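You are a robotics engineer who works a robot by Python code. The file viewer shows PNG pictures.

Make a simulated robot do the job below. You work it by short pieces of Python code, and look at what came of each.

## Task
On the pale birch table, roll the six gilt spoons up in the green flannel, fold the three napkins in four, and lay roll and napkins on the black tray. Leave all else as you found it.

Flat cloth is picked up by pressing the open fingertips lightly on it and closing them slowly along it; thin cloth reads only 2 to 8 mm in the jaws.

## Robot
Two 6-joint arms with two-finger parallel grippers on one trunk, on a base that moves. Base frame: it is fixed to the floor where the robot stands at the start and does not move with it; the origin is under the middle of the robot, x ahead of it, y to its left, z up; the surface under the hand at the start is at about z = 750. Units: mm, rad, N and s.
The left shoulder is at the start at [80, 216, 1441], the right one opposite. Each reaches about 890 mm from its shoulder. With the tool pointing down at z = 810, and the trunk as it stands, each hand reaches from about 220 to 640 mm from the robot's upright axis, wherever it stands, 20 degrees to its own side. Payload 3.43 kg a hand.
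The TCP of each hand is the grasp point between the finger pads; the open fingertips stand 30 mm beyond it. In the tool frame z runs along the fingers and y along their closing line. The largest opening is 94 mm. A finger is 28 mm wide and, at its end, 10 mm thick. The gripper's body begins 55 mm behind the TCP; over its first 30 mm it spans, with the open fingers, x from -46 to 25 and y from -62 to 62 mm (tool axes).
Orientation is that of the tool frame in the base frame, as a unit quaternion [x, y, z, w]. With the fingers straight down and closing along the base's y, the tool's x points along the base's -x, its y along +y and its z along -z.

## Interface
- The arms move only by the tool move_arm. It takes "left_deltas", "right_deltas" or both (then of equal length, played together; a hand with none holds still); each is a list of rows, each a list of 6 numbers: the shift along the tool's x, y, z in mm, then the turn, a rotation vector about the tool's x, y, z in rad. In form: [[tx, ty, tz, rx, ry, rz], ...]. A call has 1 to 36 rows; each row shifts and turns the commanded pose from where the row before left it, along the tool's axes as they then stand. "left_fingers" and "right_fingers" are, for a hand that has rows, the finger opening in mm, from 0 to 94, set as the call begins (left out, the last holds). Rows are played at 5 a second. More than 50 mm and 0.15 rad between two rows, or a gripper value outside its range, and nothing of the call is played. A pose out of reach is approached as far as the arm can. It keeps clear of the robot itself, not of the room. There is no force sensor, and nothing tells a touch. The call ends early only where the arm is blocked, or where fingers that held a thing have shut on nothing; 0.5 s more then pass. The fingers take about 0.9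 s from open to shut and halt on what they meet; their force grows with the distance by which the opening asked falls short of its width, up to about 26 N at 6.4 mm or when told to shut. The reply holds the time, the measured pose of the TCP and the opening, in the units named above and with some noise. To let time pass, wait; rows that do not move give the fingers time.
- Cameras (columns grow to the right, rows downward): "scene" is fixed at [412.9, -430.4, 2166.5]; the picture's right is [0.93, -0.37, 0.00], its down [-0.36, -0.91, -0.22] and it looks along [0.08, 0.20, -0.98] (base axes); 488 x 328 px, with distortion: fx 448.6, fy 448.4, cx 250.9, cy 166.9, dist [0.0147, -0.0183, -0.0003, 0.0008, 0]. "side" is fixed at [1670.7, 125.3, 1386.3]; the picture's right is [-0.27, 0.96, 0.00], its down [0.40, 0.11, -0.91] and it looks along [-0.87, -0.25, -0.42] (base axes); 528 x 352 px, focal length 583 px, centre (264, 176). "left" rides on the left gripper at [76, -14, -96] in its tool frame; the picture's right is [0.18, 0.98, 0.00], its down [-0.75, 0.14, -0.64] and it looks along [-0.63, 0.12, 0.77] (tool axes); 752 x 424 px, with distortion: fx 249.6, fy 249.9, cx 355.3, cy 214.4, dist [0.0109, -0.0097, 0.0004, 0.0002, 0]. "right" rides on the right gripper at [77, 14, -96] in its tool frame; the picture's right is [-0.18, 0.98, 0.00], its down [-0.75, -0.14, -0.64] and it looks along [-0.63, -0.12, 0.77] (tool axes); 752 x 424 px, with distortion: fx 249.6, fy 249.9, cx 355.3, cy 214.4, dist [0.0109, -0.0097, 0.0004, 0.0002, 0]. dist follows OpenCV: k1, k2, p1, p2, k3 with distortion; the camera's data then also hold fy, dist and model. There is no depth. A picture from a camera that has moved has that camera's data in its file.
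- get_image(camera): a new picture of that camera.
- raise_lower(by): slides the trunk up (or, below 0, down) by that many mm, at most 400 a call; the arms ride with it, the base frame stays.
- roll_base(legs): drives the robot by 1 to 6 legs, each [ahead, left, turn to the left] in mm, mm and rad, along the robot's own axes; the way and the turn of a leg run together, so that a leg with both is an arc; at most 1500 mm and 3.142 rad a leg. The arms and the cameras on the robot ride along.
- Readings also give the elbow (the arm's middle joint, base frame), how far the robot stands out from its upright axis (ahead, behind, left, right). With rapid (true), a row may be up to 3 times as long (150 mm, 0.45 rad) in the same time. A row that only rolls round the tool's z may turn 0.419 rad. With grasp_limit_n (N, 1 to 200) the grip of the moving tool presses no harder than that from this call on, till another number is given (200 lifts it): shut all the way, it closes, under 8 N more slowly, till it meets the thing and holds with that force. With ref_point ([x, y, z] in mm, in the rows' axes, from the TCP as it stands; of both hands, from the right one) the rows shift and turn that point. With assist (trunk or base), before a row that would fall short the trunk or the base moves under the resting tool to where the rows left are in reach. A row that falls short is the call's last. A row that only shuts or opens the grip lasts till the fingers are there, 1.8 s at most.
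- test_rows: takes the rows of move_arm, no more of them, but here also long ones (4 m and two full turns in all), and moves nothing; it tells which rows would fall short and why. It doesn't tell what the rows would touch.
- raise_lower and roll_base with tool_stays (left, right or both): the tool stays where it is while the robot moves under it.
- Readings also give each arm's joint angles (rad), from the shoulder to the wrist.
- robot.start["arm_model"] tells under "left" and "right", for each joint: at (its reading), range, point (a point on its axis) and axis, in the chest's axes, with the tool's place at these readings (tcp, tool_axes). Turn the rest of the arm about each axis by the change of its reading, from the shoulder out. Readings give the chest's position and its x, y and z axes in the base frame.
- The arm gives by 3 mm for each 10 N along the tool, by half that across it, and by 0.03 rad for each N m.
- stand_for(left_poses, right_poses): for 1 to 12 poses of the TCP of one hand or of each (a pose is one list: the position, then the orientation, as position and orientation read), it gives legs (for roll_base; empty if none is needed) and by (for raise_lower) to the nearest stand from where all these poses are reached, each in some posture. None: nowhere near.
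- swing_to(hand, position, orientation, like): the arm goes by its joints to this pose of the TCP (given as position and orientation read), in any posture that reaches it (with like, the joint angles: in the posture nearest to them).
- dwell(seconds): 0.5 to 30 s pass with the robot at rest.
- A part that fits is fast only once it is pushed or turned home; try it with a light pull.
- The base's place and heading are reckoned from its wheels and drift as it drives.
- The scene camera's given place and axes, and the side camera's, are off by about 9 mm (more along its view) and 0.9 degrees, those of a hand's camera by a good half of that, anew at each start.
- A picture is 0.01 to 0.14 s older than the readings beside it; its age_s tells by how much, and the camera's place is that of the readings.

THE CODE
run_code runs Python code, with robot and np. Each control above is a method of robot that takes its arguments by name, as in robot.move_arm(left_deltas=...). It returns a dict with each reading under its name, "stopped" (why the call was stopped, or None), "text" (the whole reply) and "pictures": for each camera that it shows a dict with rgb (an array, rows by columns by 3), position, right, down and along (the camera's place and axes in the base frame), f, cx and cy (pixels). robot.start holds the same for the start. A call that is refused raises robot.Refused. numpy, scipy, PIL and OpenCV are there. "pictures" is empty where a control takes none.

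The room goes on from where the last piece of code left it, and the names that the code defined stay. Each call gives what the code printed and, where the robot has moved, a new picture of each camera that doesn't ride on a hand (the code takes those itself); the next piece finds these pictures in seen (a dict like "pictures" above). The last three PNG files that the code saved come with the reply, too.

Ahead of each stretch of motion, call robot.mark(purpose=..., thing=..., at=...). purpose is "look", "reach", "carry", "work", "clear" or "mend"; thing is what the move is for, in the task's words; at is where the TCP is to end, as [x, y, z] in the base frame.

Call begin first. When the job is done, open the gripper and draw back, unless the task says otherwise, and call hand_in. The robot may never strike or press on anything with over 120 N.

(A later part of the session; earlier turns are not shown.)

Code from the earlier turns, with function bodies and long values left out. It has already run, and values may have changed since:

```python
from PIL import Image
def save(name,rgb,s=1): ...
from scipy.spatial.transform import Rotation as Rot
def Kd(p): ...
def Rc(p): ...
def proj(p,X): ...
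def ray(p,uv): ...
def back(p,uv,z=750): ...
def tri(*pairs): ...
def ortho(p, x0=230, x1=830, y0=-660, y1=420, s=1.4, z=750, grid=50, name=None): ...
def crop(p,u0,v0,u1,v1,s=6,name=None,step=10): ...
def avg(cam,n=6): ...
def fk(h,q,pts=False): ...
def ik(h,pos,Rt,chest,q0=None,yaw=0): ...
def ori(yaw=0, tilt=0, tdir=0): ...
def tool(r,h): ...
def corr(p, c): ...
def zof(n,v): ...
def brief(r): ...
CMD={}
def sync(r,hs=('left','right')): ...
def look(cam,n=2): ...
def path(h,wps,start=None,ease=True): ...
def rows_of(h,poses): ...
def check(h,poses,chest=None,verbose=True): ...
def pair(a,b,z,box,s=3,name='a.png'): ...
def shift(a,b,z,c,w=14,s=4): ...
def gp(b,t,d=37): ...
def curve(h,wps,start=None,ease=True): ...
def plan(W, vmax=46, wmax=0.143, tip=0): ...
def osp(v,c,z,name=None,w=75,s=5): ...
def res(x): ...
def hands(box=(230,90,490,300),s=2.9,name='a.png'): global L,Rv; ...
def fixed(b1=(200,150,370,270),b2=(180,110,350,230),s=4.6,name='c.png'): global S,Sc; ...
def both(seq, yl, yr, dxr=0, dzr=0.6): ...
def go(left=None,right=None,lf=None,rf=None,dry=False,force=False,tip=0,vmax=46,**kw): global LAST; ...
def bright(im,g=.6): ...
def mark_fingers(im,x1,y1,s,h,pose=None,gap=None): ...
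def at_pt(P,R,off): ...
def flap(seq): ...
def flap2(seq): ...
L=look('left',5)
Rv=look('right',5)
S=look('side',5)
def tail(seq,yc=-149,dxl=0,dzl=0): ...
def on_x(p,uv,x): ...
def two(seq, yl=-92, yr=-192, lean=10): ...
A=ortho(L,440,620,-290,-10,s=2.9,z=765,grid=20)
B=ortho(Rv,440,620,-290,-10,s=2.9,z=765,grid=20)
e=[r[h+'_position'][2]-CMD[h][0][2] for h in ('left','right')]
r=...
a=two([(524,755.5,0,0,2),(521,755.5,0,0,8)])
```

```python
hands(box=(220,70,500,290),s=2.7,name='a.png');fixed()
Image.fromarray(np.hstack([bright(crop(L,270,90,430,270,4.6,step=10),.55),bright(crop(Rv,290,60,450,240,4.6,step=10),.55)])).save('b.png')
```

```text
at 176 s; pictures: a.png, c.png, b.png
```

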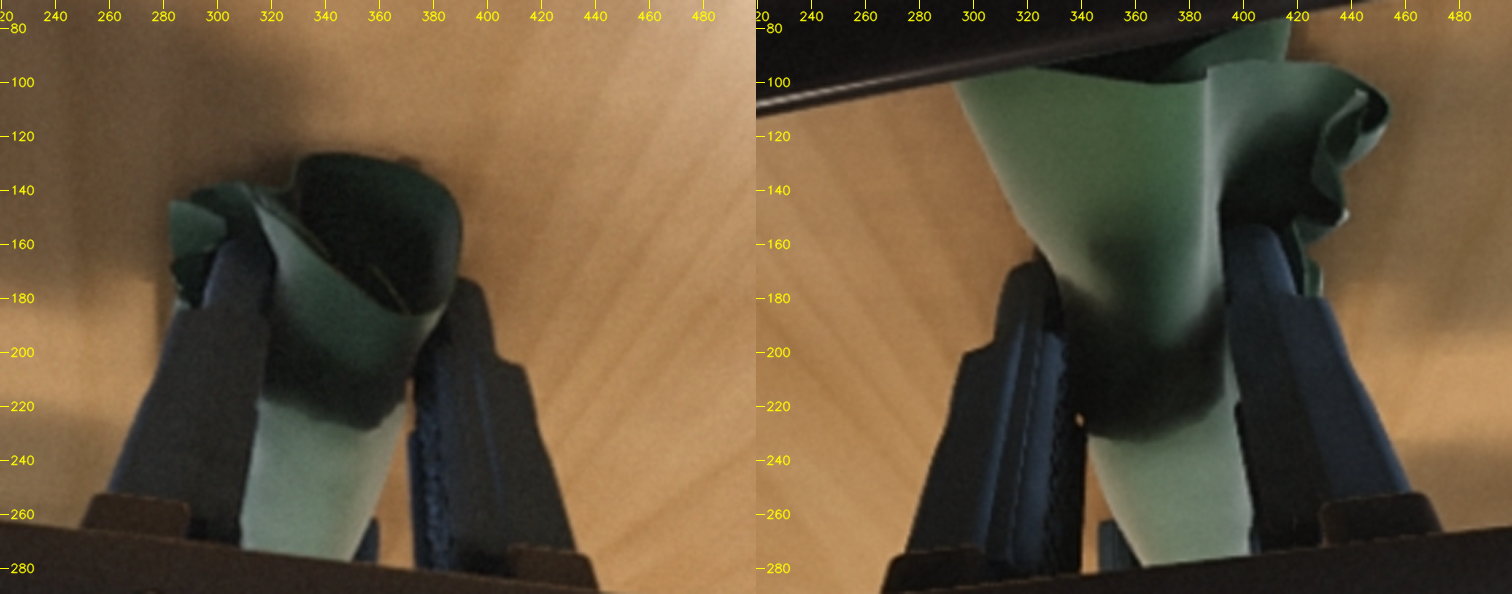

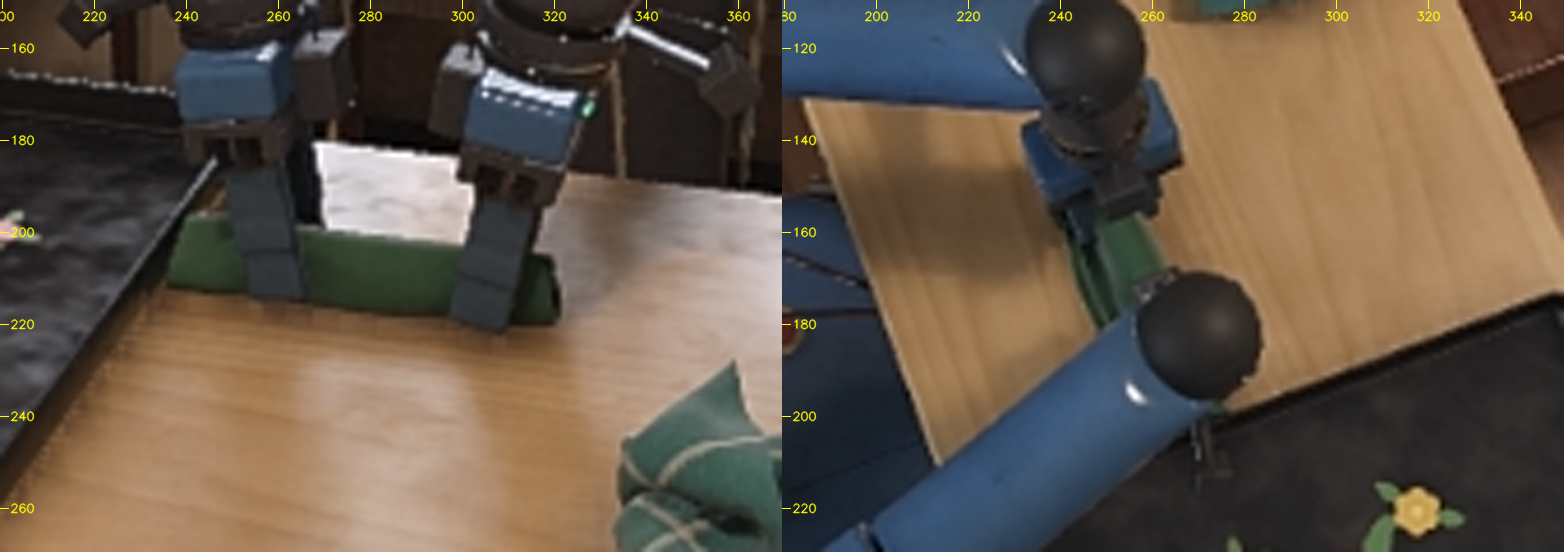

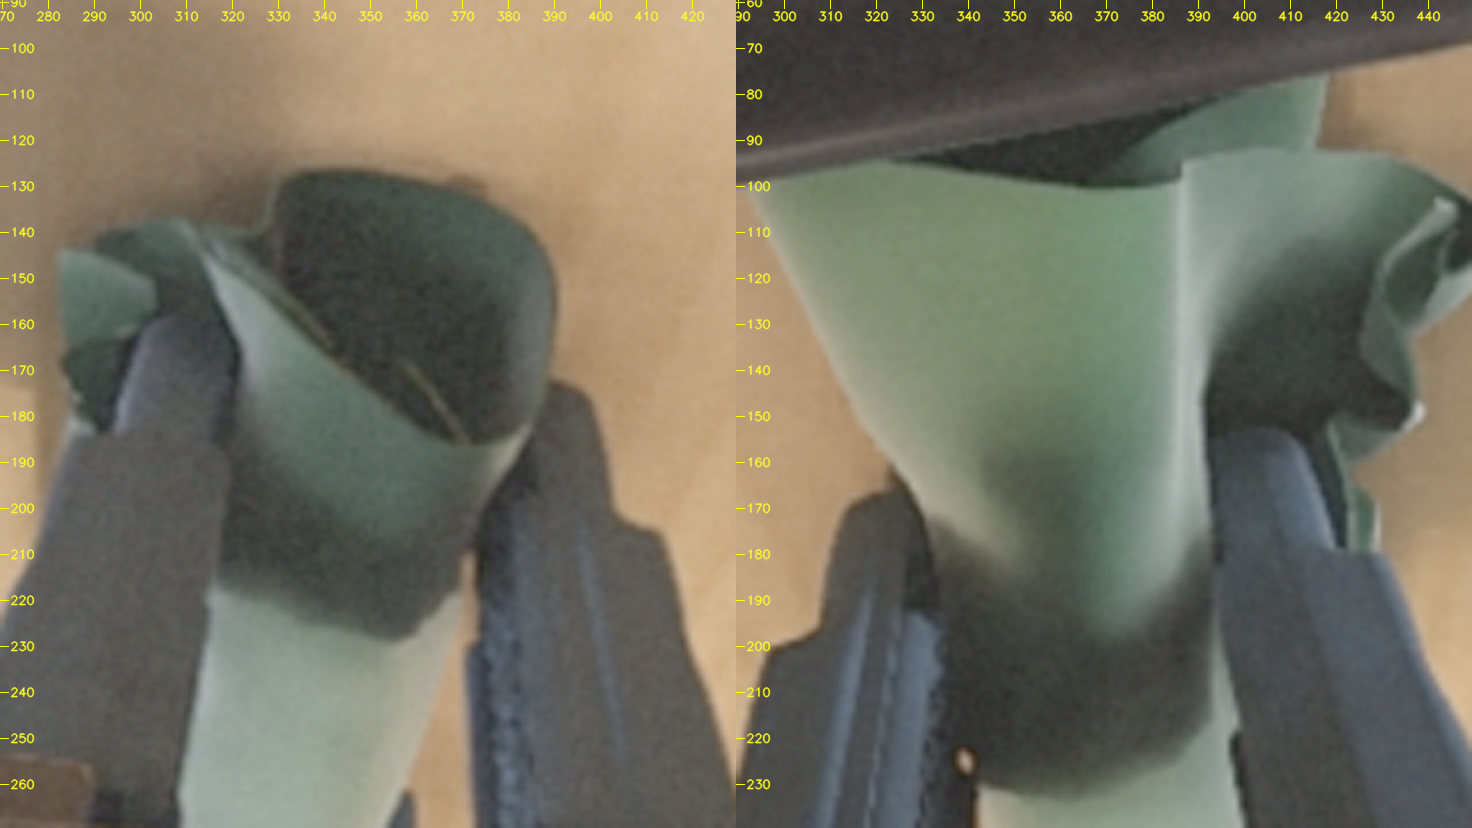

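```python
a=two([(523,754.5,0,0,2)])
go(**a)
try:
    r=go(lf=18,rf=16,grasp_limit_n=7)
except Exception as e: print(e)
hands(box=(240,70,480,270),s=3.1,name='a.png');fixed()
```

```text
t=176.6 stop=None | l [523.3, -86.8, 784.9] gap 35.8 err [0.3, -0.0, 0.9] 0.002 | r [523.0, -196.8, 785.5] gap 33.2 err [0.0, 0.4, 0.7] 0.003
t=177.9 stop=None | l [523.2, -86.5, 784.7] gap 28.8 err [0.2, 0.3, 0.7] 0.005 | r [522.8, -196.8, 785.9] gap 30.2 err [-0.2, 0.4, 1.1] 0.005
at 178 s; pictures: scene, side, a.png, c.png
```

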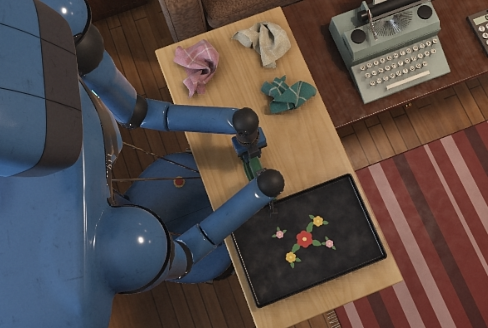

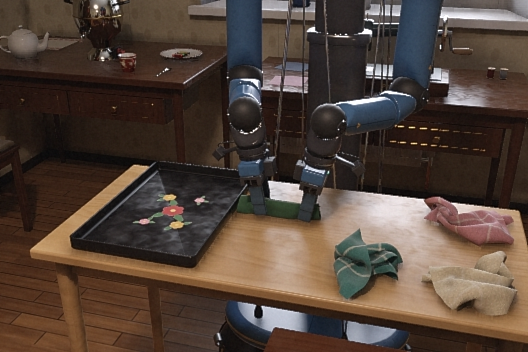

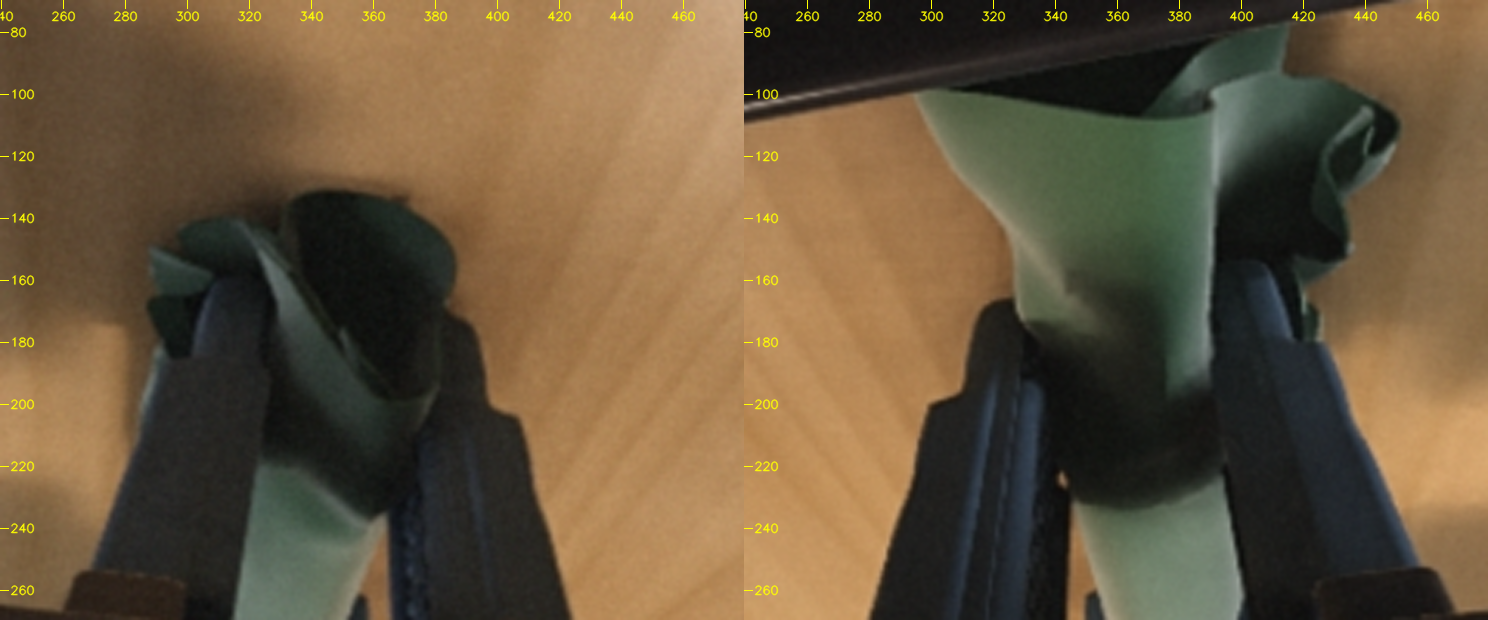

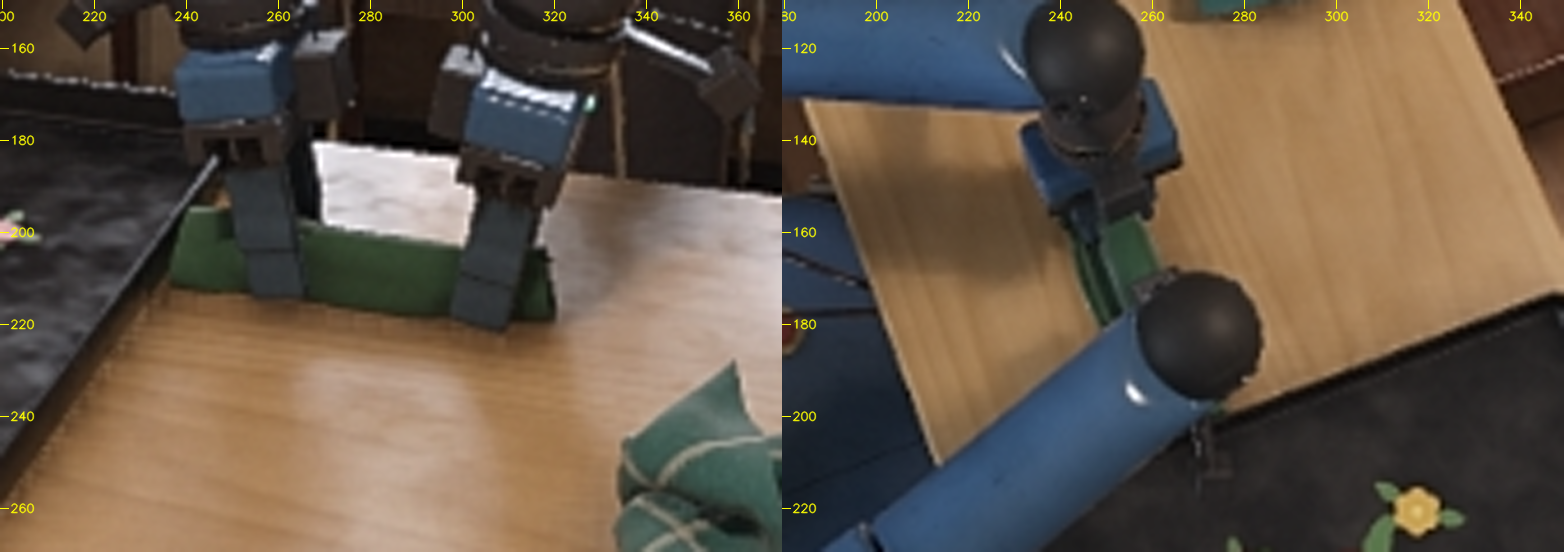

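```python
robot.mark(purpose='work',thing='flannel roll (turn it onto its seam)',at=[530,-77,835])
a=two([(524,765,2,0,3),(532,808,10,0,5)])
r=go(**a)
hands(box=(240,70,480,270),s=3.1,name='a.png');fixed()
Image.fromarray(bright(crop(S,220,160,340,230,11,step=10),.6)).save('b.png')
```

```text
left rows 8 max step 12 turn 0.000 ik err 0.1 margin 0.21 dq 0.04 elbow z 977 [-0.46 -0.03  1.92  0.16 -1.8  -1.07]
right rows 8 max step 12 turn 0.000 ik err 0.2 margin 0.18 dq 0.04 elbow z 977 [-0.32 -0.09  1.97  0.17 -1.83 -1.2 ]
t=179.7 stop=stopped in row 8 (left hand): the held thing left the tool; the commanded pose is now the measured one | l [531.1, -77.5, 833.8] gap 16.5 err [-0.9, -0.7, -3.7] 0.005 | r [531.0, -187.9, 834.3] gap 16.5 err [-1.0, -0.7, -4.0] 0.005
time_s: 179.7
left_position: [531.1, -77.5, 833.8]
left_orientation: [0.704, 0.705, -0.062, 0.064]
left_finger_gap: 16.5
left_joint angles: [-0.459, -0.04, 0.0, 1.911, 0.162, -1.787, -1.072]
left_elbow: [248.0, 97.0, 977.0]
right_position: [531.0, -187.9, 834.3]
right_orientation: [0.705, -0.704, -0.062, -0.064]
right_finger_gap: 16.5
right_joint angles: [-0.319, -0.094, 0.0, 1.969, 0.173, -1.812, -1.204]
right_elbow: [232.0, -324.0, 977.0]
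left joints allow a turn about the tool's z of: [1.92, -4.014]
right joints allow a turn about the tool's z of: [4.189, -1.745]
trunk travel left (down, up): [-672.0, 168.0]
robot x, y, heading: [149.8, -111.3, 0.003]
stands out: [430.0, 400.0, 380.0, 380.0]
chest position: [149.4, -109.0, 1340.8]
chest axes: [[1.0, 0.0029, -0.0003], [-0.0029, 1.0, 0.0], [0.0003, 0.0, 1.0]]
stopped in row 8 (left hand): the held thing left the tool; the commanded pose is now the measured one
Traceback (most recent call last):
  File "code68", line 3, in <module>
    r=go(**a)
  File "code27", line 27, in go
    print(r['text']);sync(r,list(PP));raise Exception('stopped')
                                      ^^^^^^^^^^^^^^^^^^^^^^^^^^
Exception: stopped
at 180 s; pictures: scene, side
```

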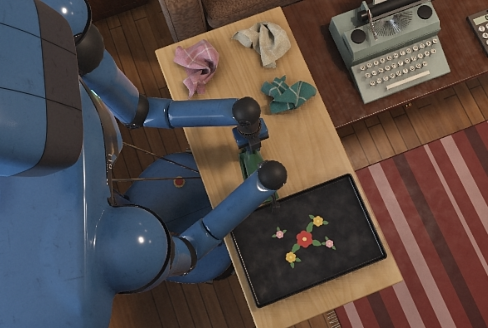

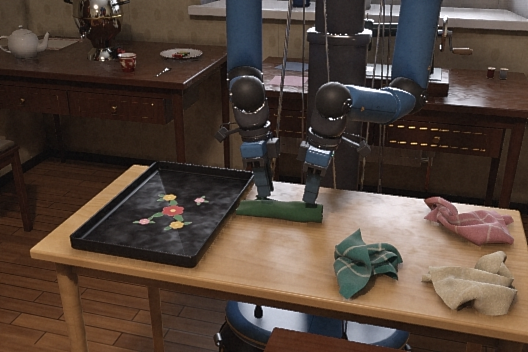

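```python
hands(box=(220,40,500,270),s=2.7,name='a.png');fixed()
A=ortho(L,440,620,-290,-10,s=2.9,z=765,grid=20);B=ortho(Rv,440,620,-290,-10,s=2.9,z=765,grid=20)
Image.fromarray(np.hstack([bright(A,.7),bright(B,.7)])).save('b.png')
```

```text
at 180 s; pictures: a.png, c.png, b.png
```

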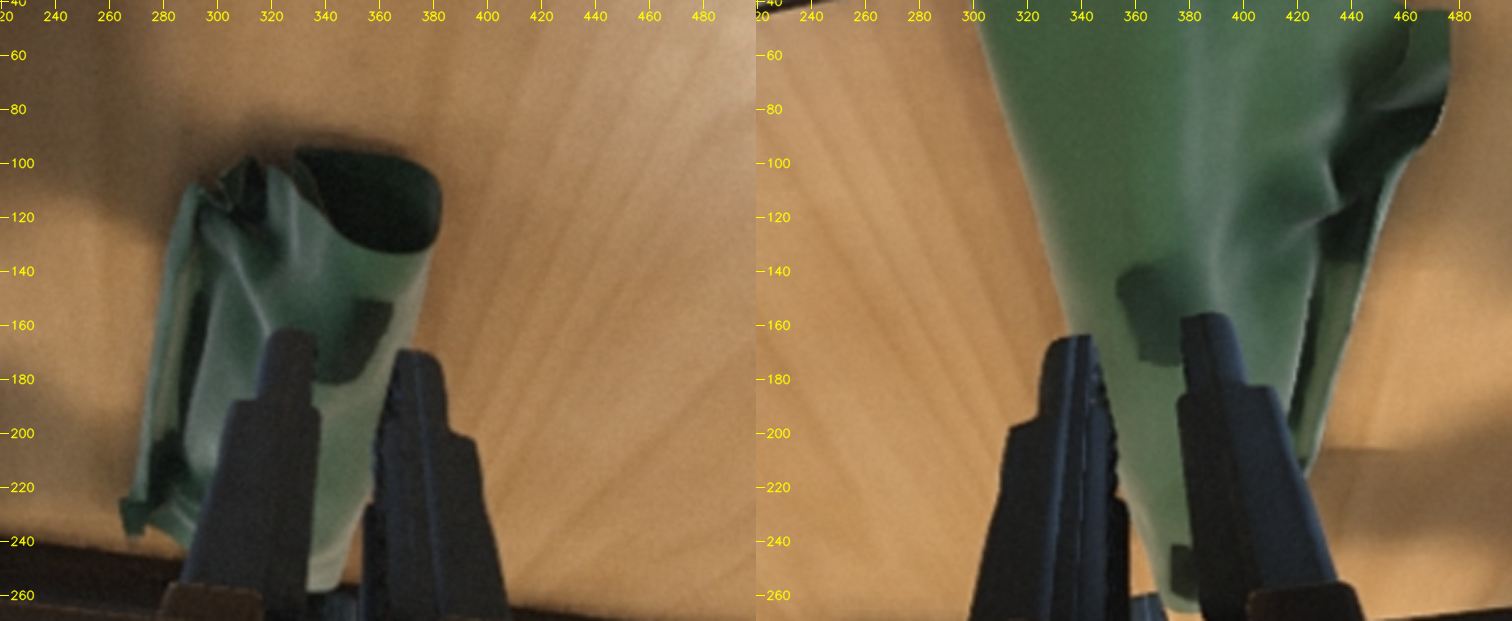

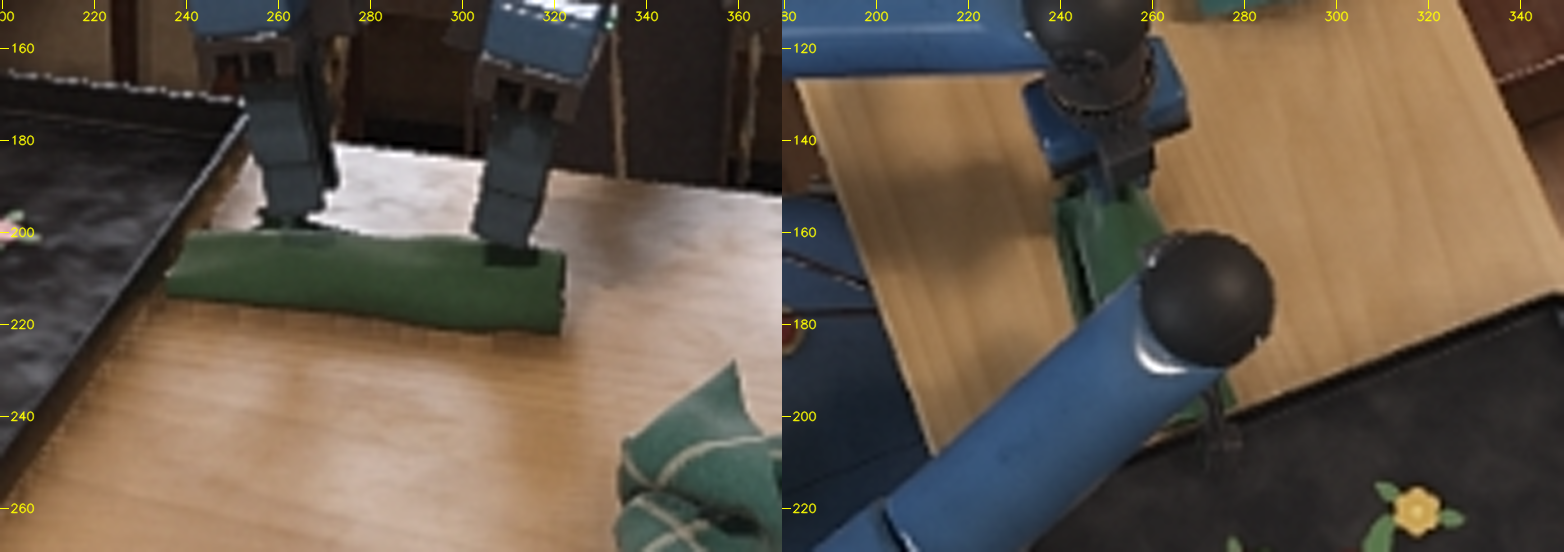

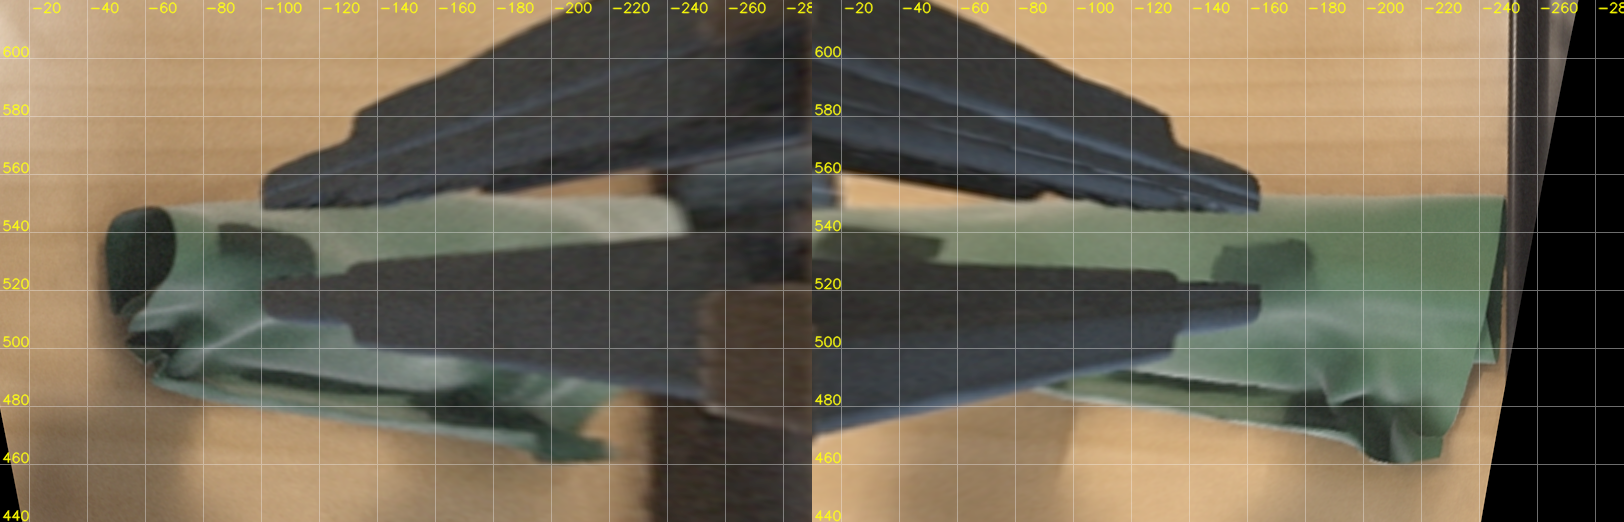

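```python
L=look('left',24)
im=crop(L,280,85,400,165,12,step=10).astype(float)
im=(np.clip(im/90,0,1)**.6*255).astype(np.uint8)
Image.fromarray(im).save('a.png')
Rv=look('right',8)
Image.fromarray(np.hstack([bright(crop(L,250,80,400,270,4.4,step=10),.6),bright(crop(Rv,290,0,500,270,3.1,step=10),.6)[:836]])).save('b.png')
```

```text
at 180 s; pictures: a.png, b.png
```

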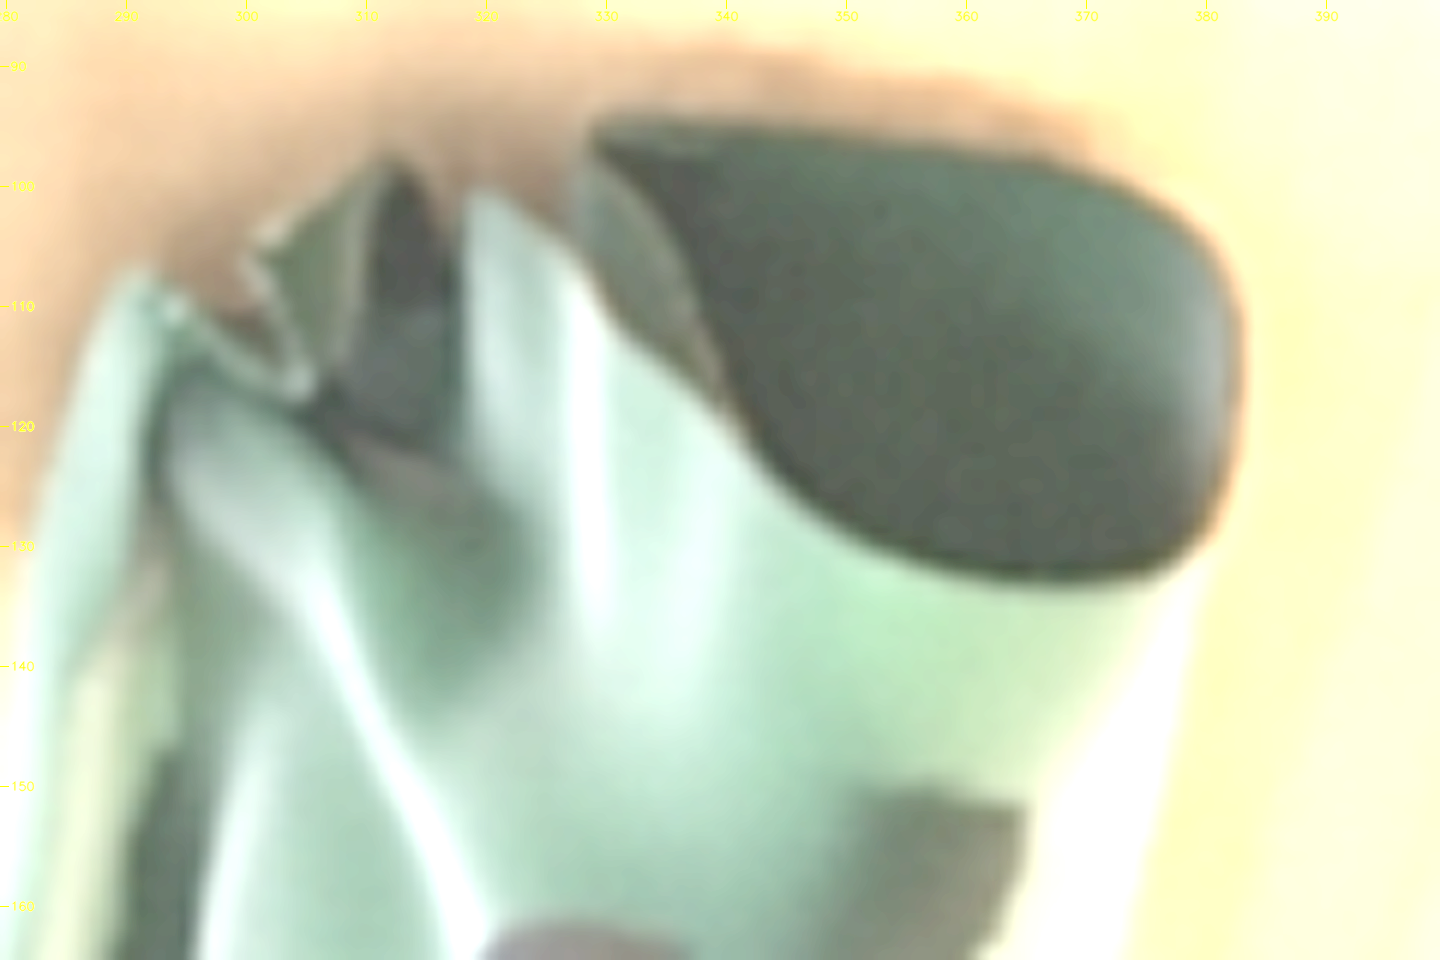

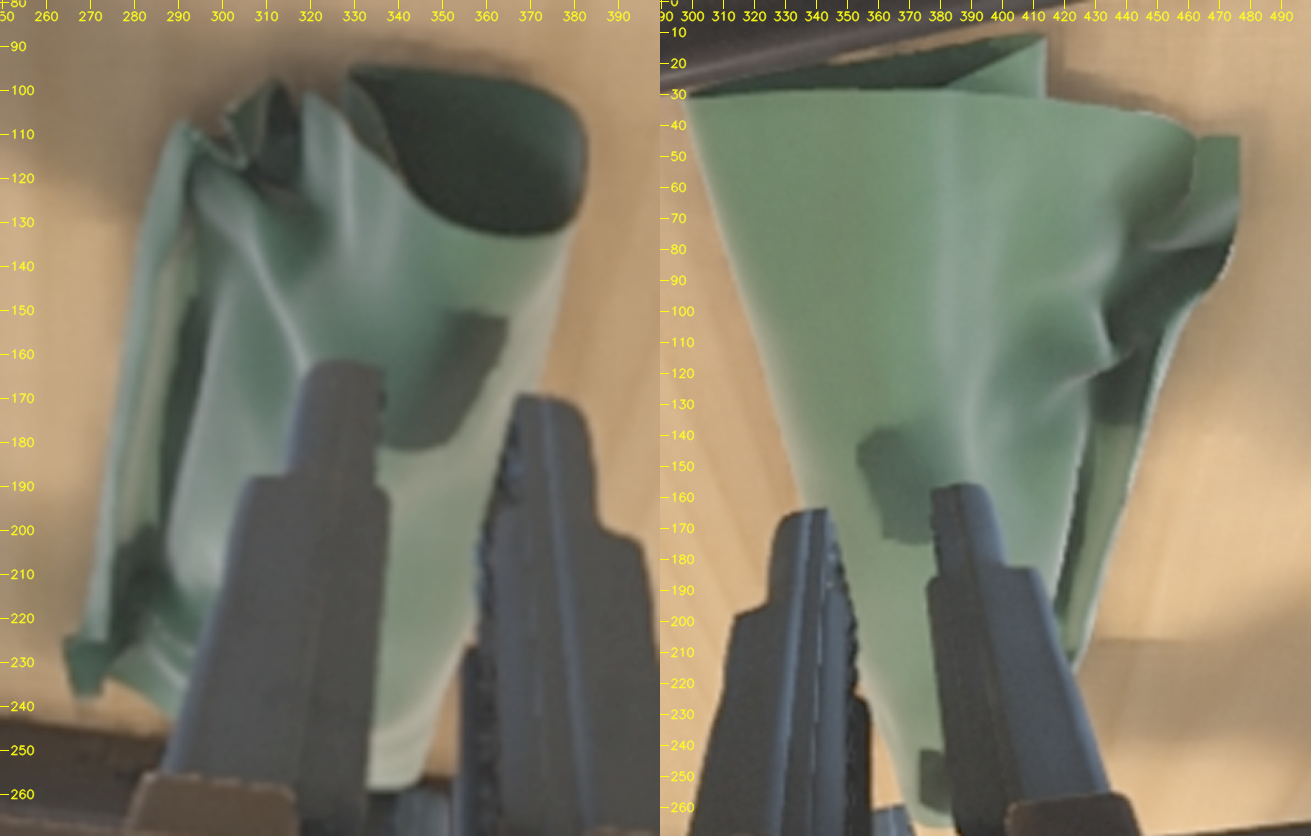

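```python
robot.mark(purpose='mend',thing='flannel roll',at=[530,-94,796])
l=two([(531,795,0,0,2),(531,767,0,0,4)],yl=-99,yr=-185)['left']
r_=two([(527,795,0,0,2),(527,767,0,0,4)],yl=-99,yr=-185)['right']
go(lf=50,rf=56,grasp_limit_n=200)
r=go(left=l,right=r_,tip=30)
hands(box=(220,60,500,270),s=2.7,name='a.png');fixed()
```

```text
t=180.6 stop=None | l [531.3, -77.5, 833.5] gap 50.5 err [0.2, 0.0, -0.3] 0.000 | r [531.1, -187.9, 834.2] gap 55.5 err [0.1, 0.0, -0.1] 0.000
left rows 6 max step 10 turn 0.002 ik err 0.2 margin 0.23 dq 0.03 elbow z 978 [-0.5  -0.03  1.78  0.15 -1.67 -1.05]
right rows 6 max step 9 turn 0.002 ik err 0.1 margin 0.20 dq 0.03 elbow z 977 [-0.32 -0.12  1.87  0.17 -1.7  -1.22]
t=182.2 stop=None | l [530.7, -93.4, 796.1] gap 50.5 err [-0.3, 0.4, -0.4] 0.005 | r [527.3, -190.5, 797.4] gap 55.5 err [0.3, -0.3, 0.1] 0.003
at 182 s; pictures: scene, side, a.png, c.png
```

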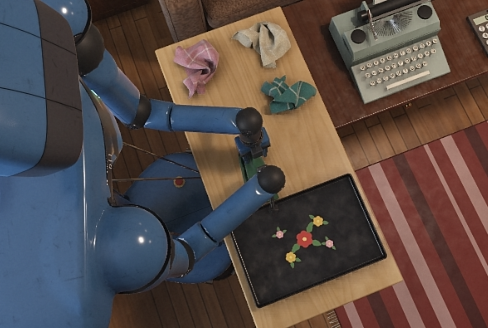

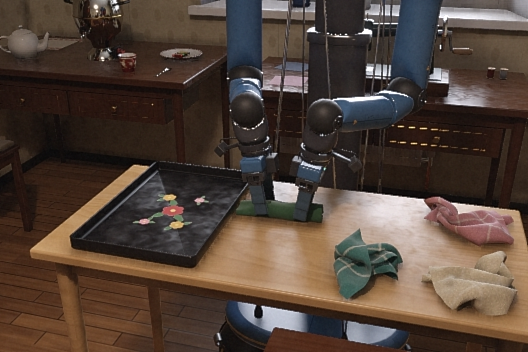

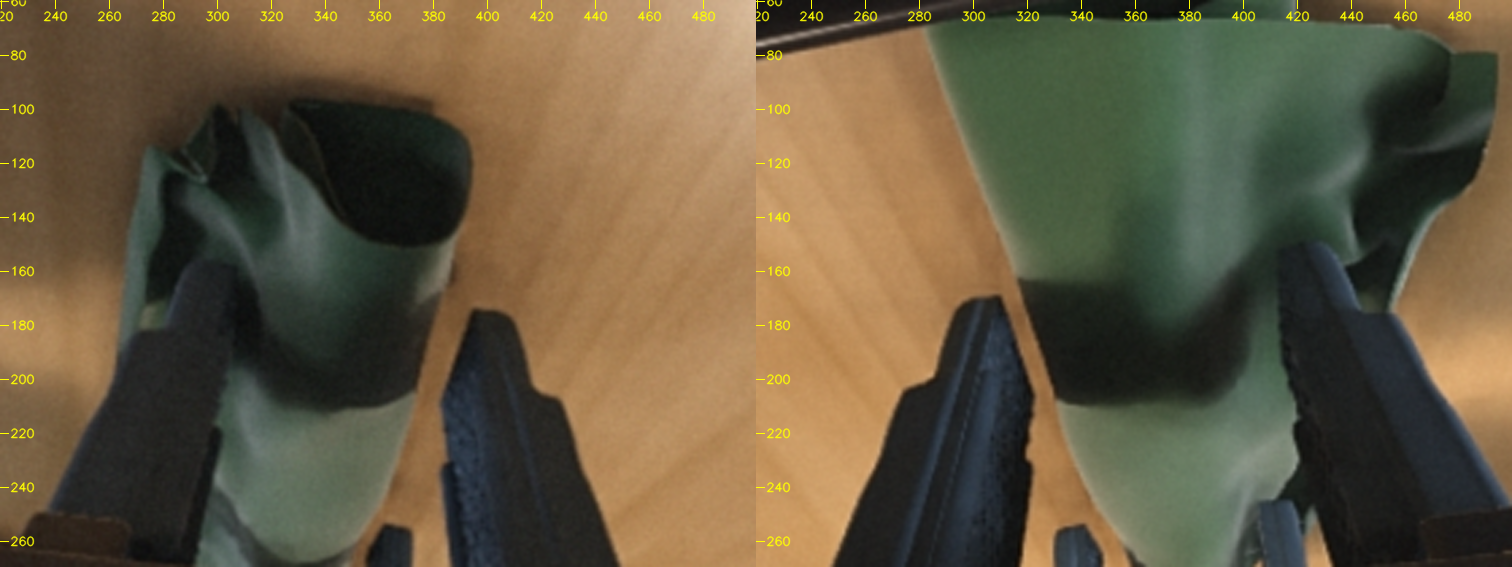

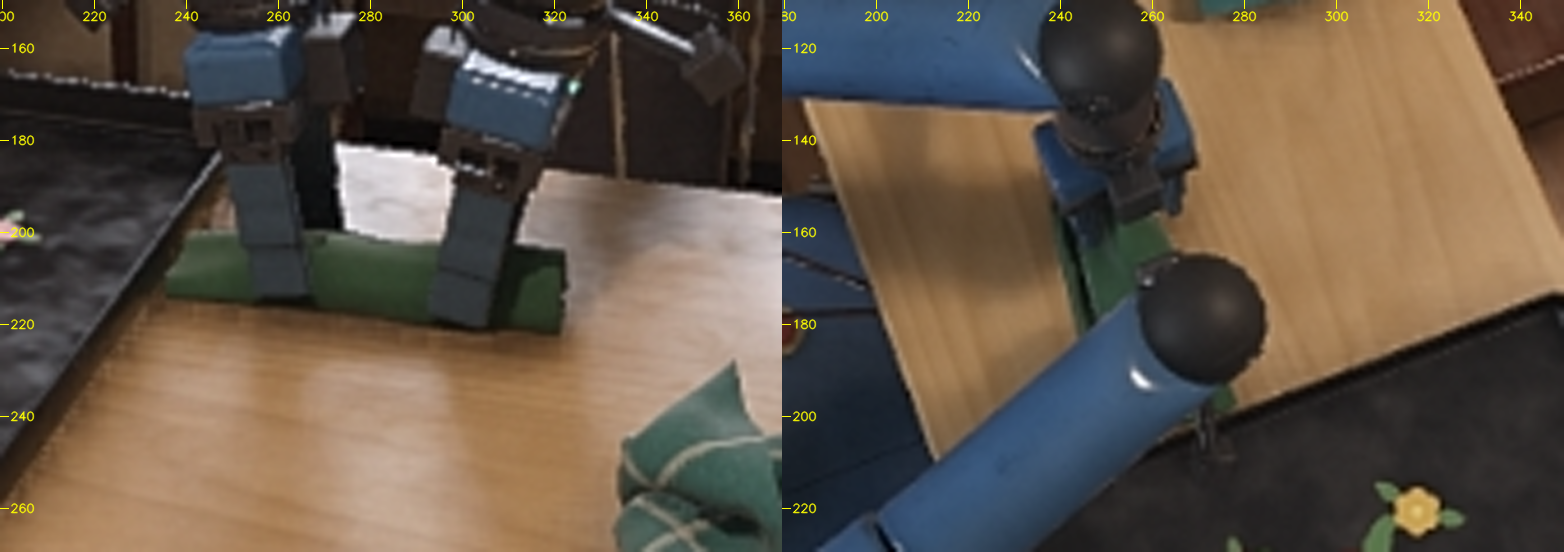

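```python
l=two([(531,762,0,0,2)],yl=-99,yr=-185)['left']
r_=two([(528,762,0,0,2)],yl=-99,yr=-185)['right']
r=go(left=l,right=r_,tip=30)
try:
    r=go(lf=0,rf=0,grasp_limit_n=7.9)
    print(r['left_finger_gap'],r['right_finger_gap'])
except Exception as e: print(e)
hands(box=(240,60,480,270),s=3.1,name='a.png');fixed()
```

```text
t=183.0 stop=None | l [530.9, -93.5, 791.5] gap 50.5 err [-0.1, 0.3, -0.0] 0.003 | r [527.5, -190.6, 792.1] gap 55.5 err [-0.5, -0.4, -0.2] 0.003
t=187.2 stop=None | l [531.8, -93.9, 795.8] gap 23.0 err [0.8, -0.1, 4.3] 0.007 | r [527.1, -190.1, 795.1] gap 19.5 err [-0.9, 0.1, 2.8] 0.005
23.0 19.5
at 188 s; pictures: scene, side, a.png, c.png
```

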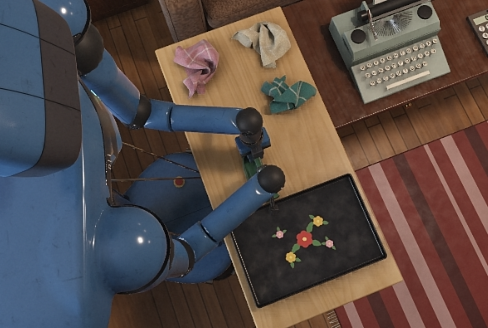

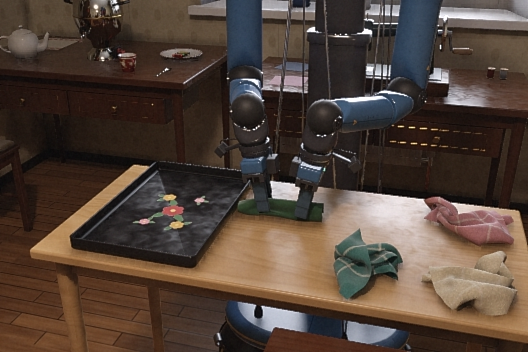

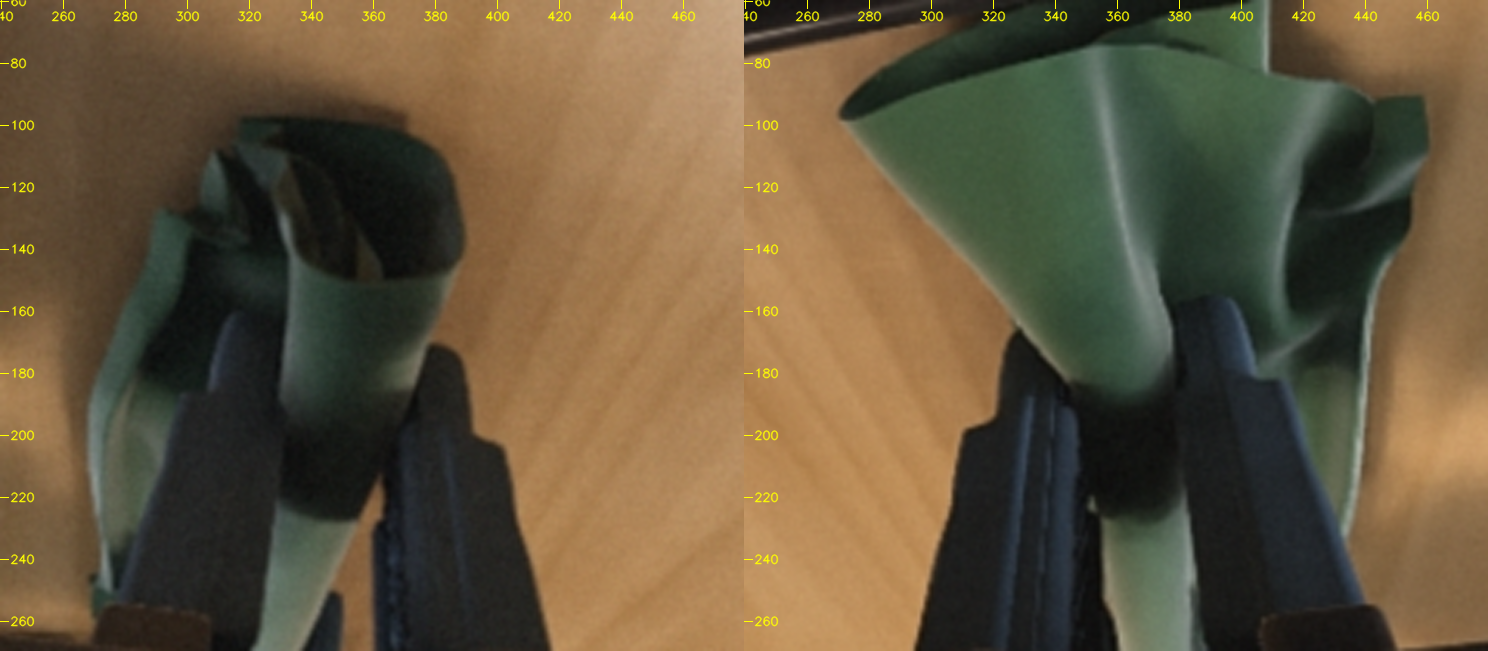

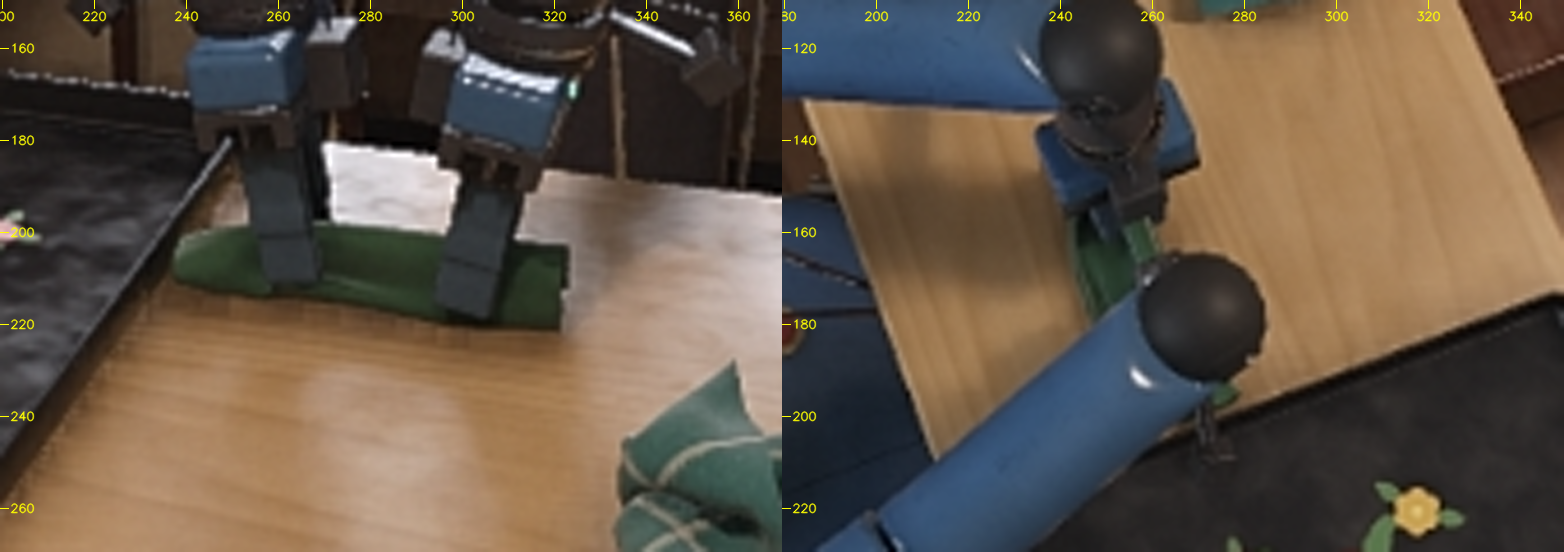

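```python
l=two([(531,771,0,0,6),(531,771.5,0,0,3)],yl=-99,yr=-185)['left']
r_=two([(528,771,0,0,6),(528,771.5,0,0,3)],yl=-99,yr=-185)['right']
try:
    r=go(left=l,right=r_,tip=30,grasp_limit_n=12)
except Exception as e: print(e)
hands(box=(240,60,480,270),s=3.1,name='a.png');fixed()
```

```text
left rows 9 max step 2 turn 0.000 ik err 0.2 margin 0.33 dq 0.01 elbow z 978 [-0.5  -0.03  1.79  0.15 -1.68 -1.05]
right rows 9 max step 2 turn 0.000 ik err 0.2 margin 0.29 dq 0.01 elbow z 977 [-0.31 -0.11  1.88  0.17 -1.71 -1.23]
t=190.5 stop=None | l [530.2, -94.1, 802.2] gap 12.0 err [-0.8, -0.3, 1.2] 0.007 | r [527.6, -190.1, 802.3] gap 7.8 err [-0.4, 0.1, 0.5] 0.004
at 191 s; pictures: scene, side, a.png, c.png
```

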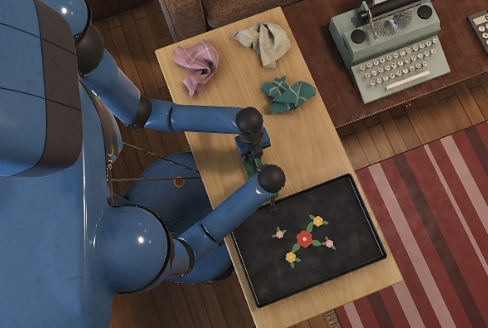

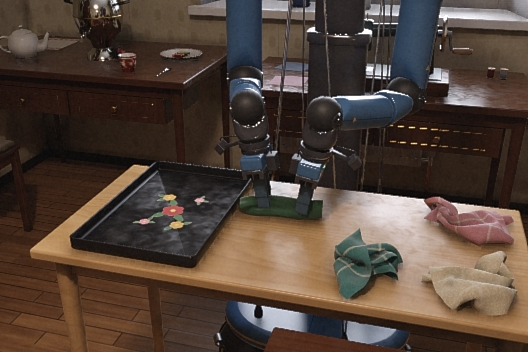

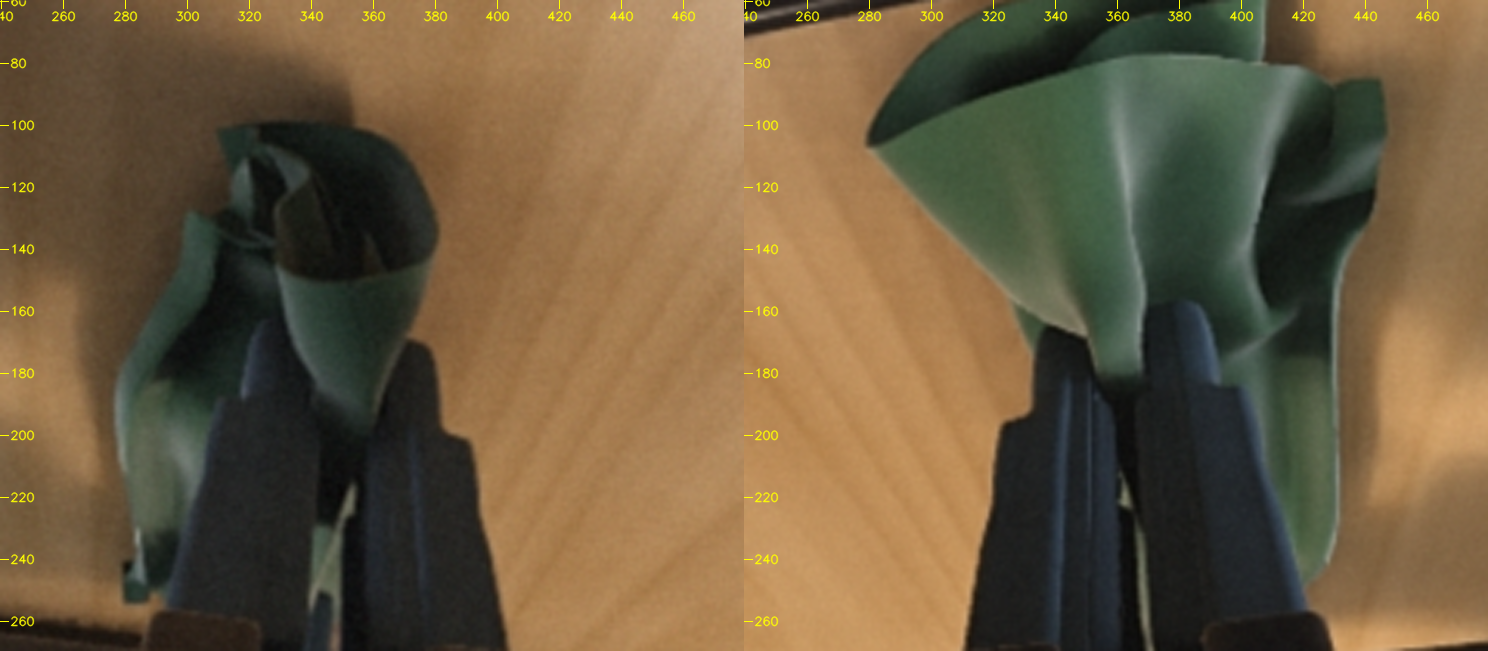

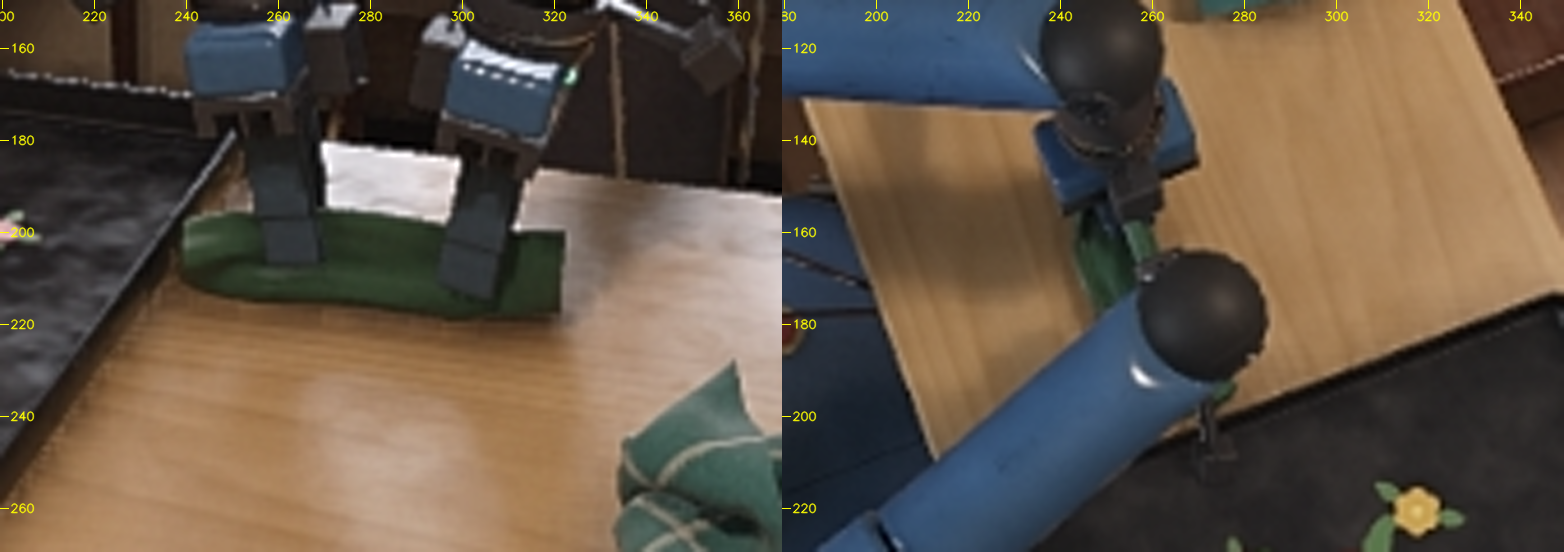

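```python
robot.mark(purpose='work',thing='flannel roll (turn it onto its seam)',at=[535,-86,842])
l=two([(531,782,1,0,4),(536,812,8,0,5)],yl=-99,yr=-185)['left']
r_=two([(528,782,1,0,4),(534,812,8,0,5)],yl=-99,yr=-185)['right']
try:
    r=go(left=l,right=r_,tip=30)
except Exception as e: print(e)
hands(box=(240,60,480,270),s=3.1,name='a.png');fixed()
Image.fromarray(bright(crop(S,220,160,340,230,11,step=10),.6)).save('b.png')
```

```text
left rows 9 max step 8 turn 0.000 ik err 0.1 margin 0.20 dq 0.03 elbow z 978 [-0.47 -0.01  1.9   0.16 -1.81 -1.05]
right rows 9 max step 8 turn 0.000 ik err 0.1 margin 0.17 dq 0.02 elbow z 977 [-0.33 -0.07  1.97  0.17 -1.84 -1.18]
t=193.8 stop=None | l [535.4, -86.0, 841.4] gap 11.8 err [-0.6, -0.2, -0.1] 0.007 | r [534.0, -182.5, 842.4] gap 6.8 err [0.0, -0.3, 0.1] 0.004
at 194 s; pictures: scene, side, a.png, c.png, b.png
```

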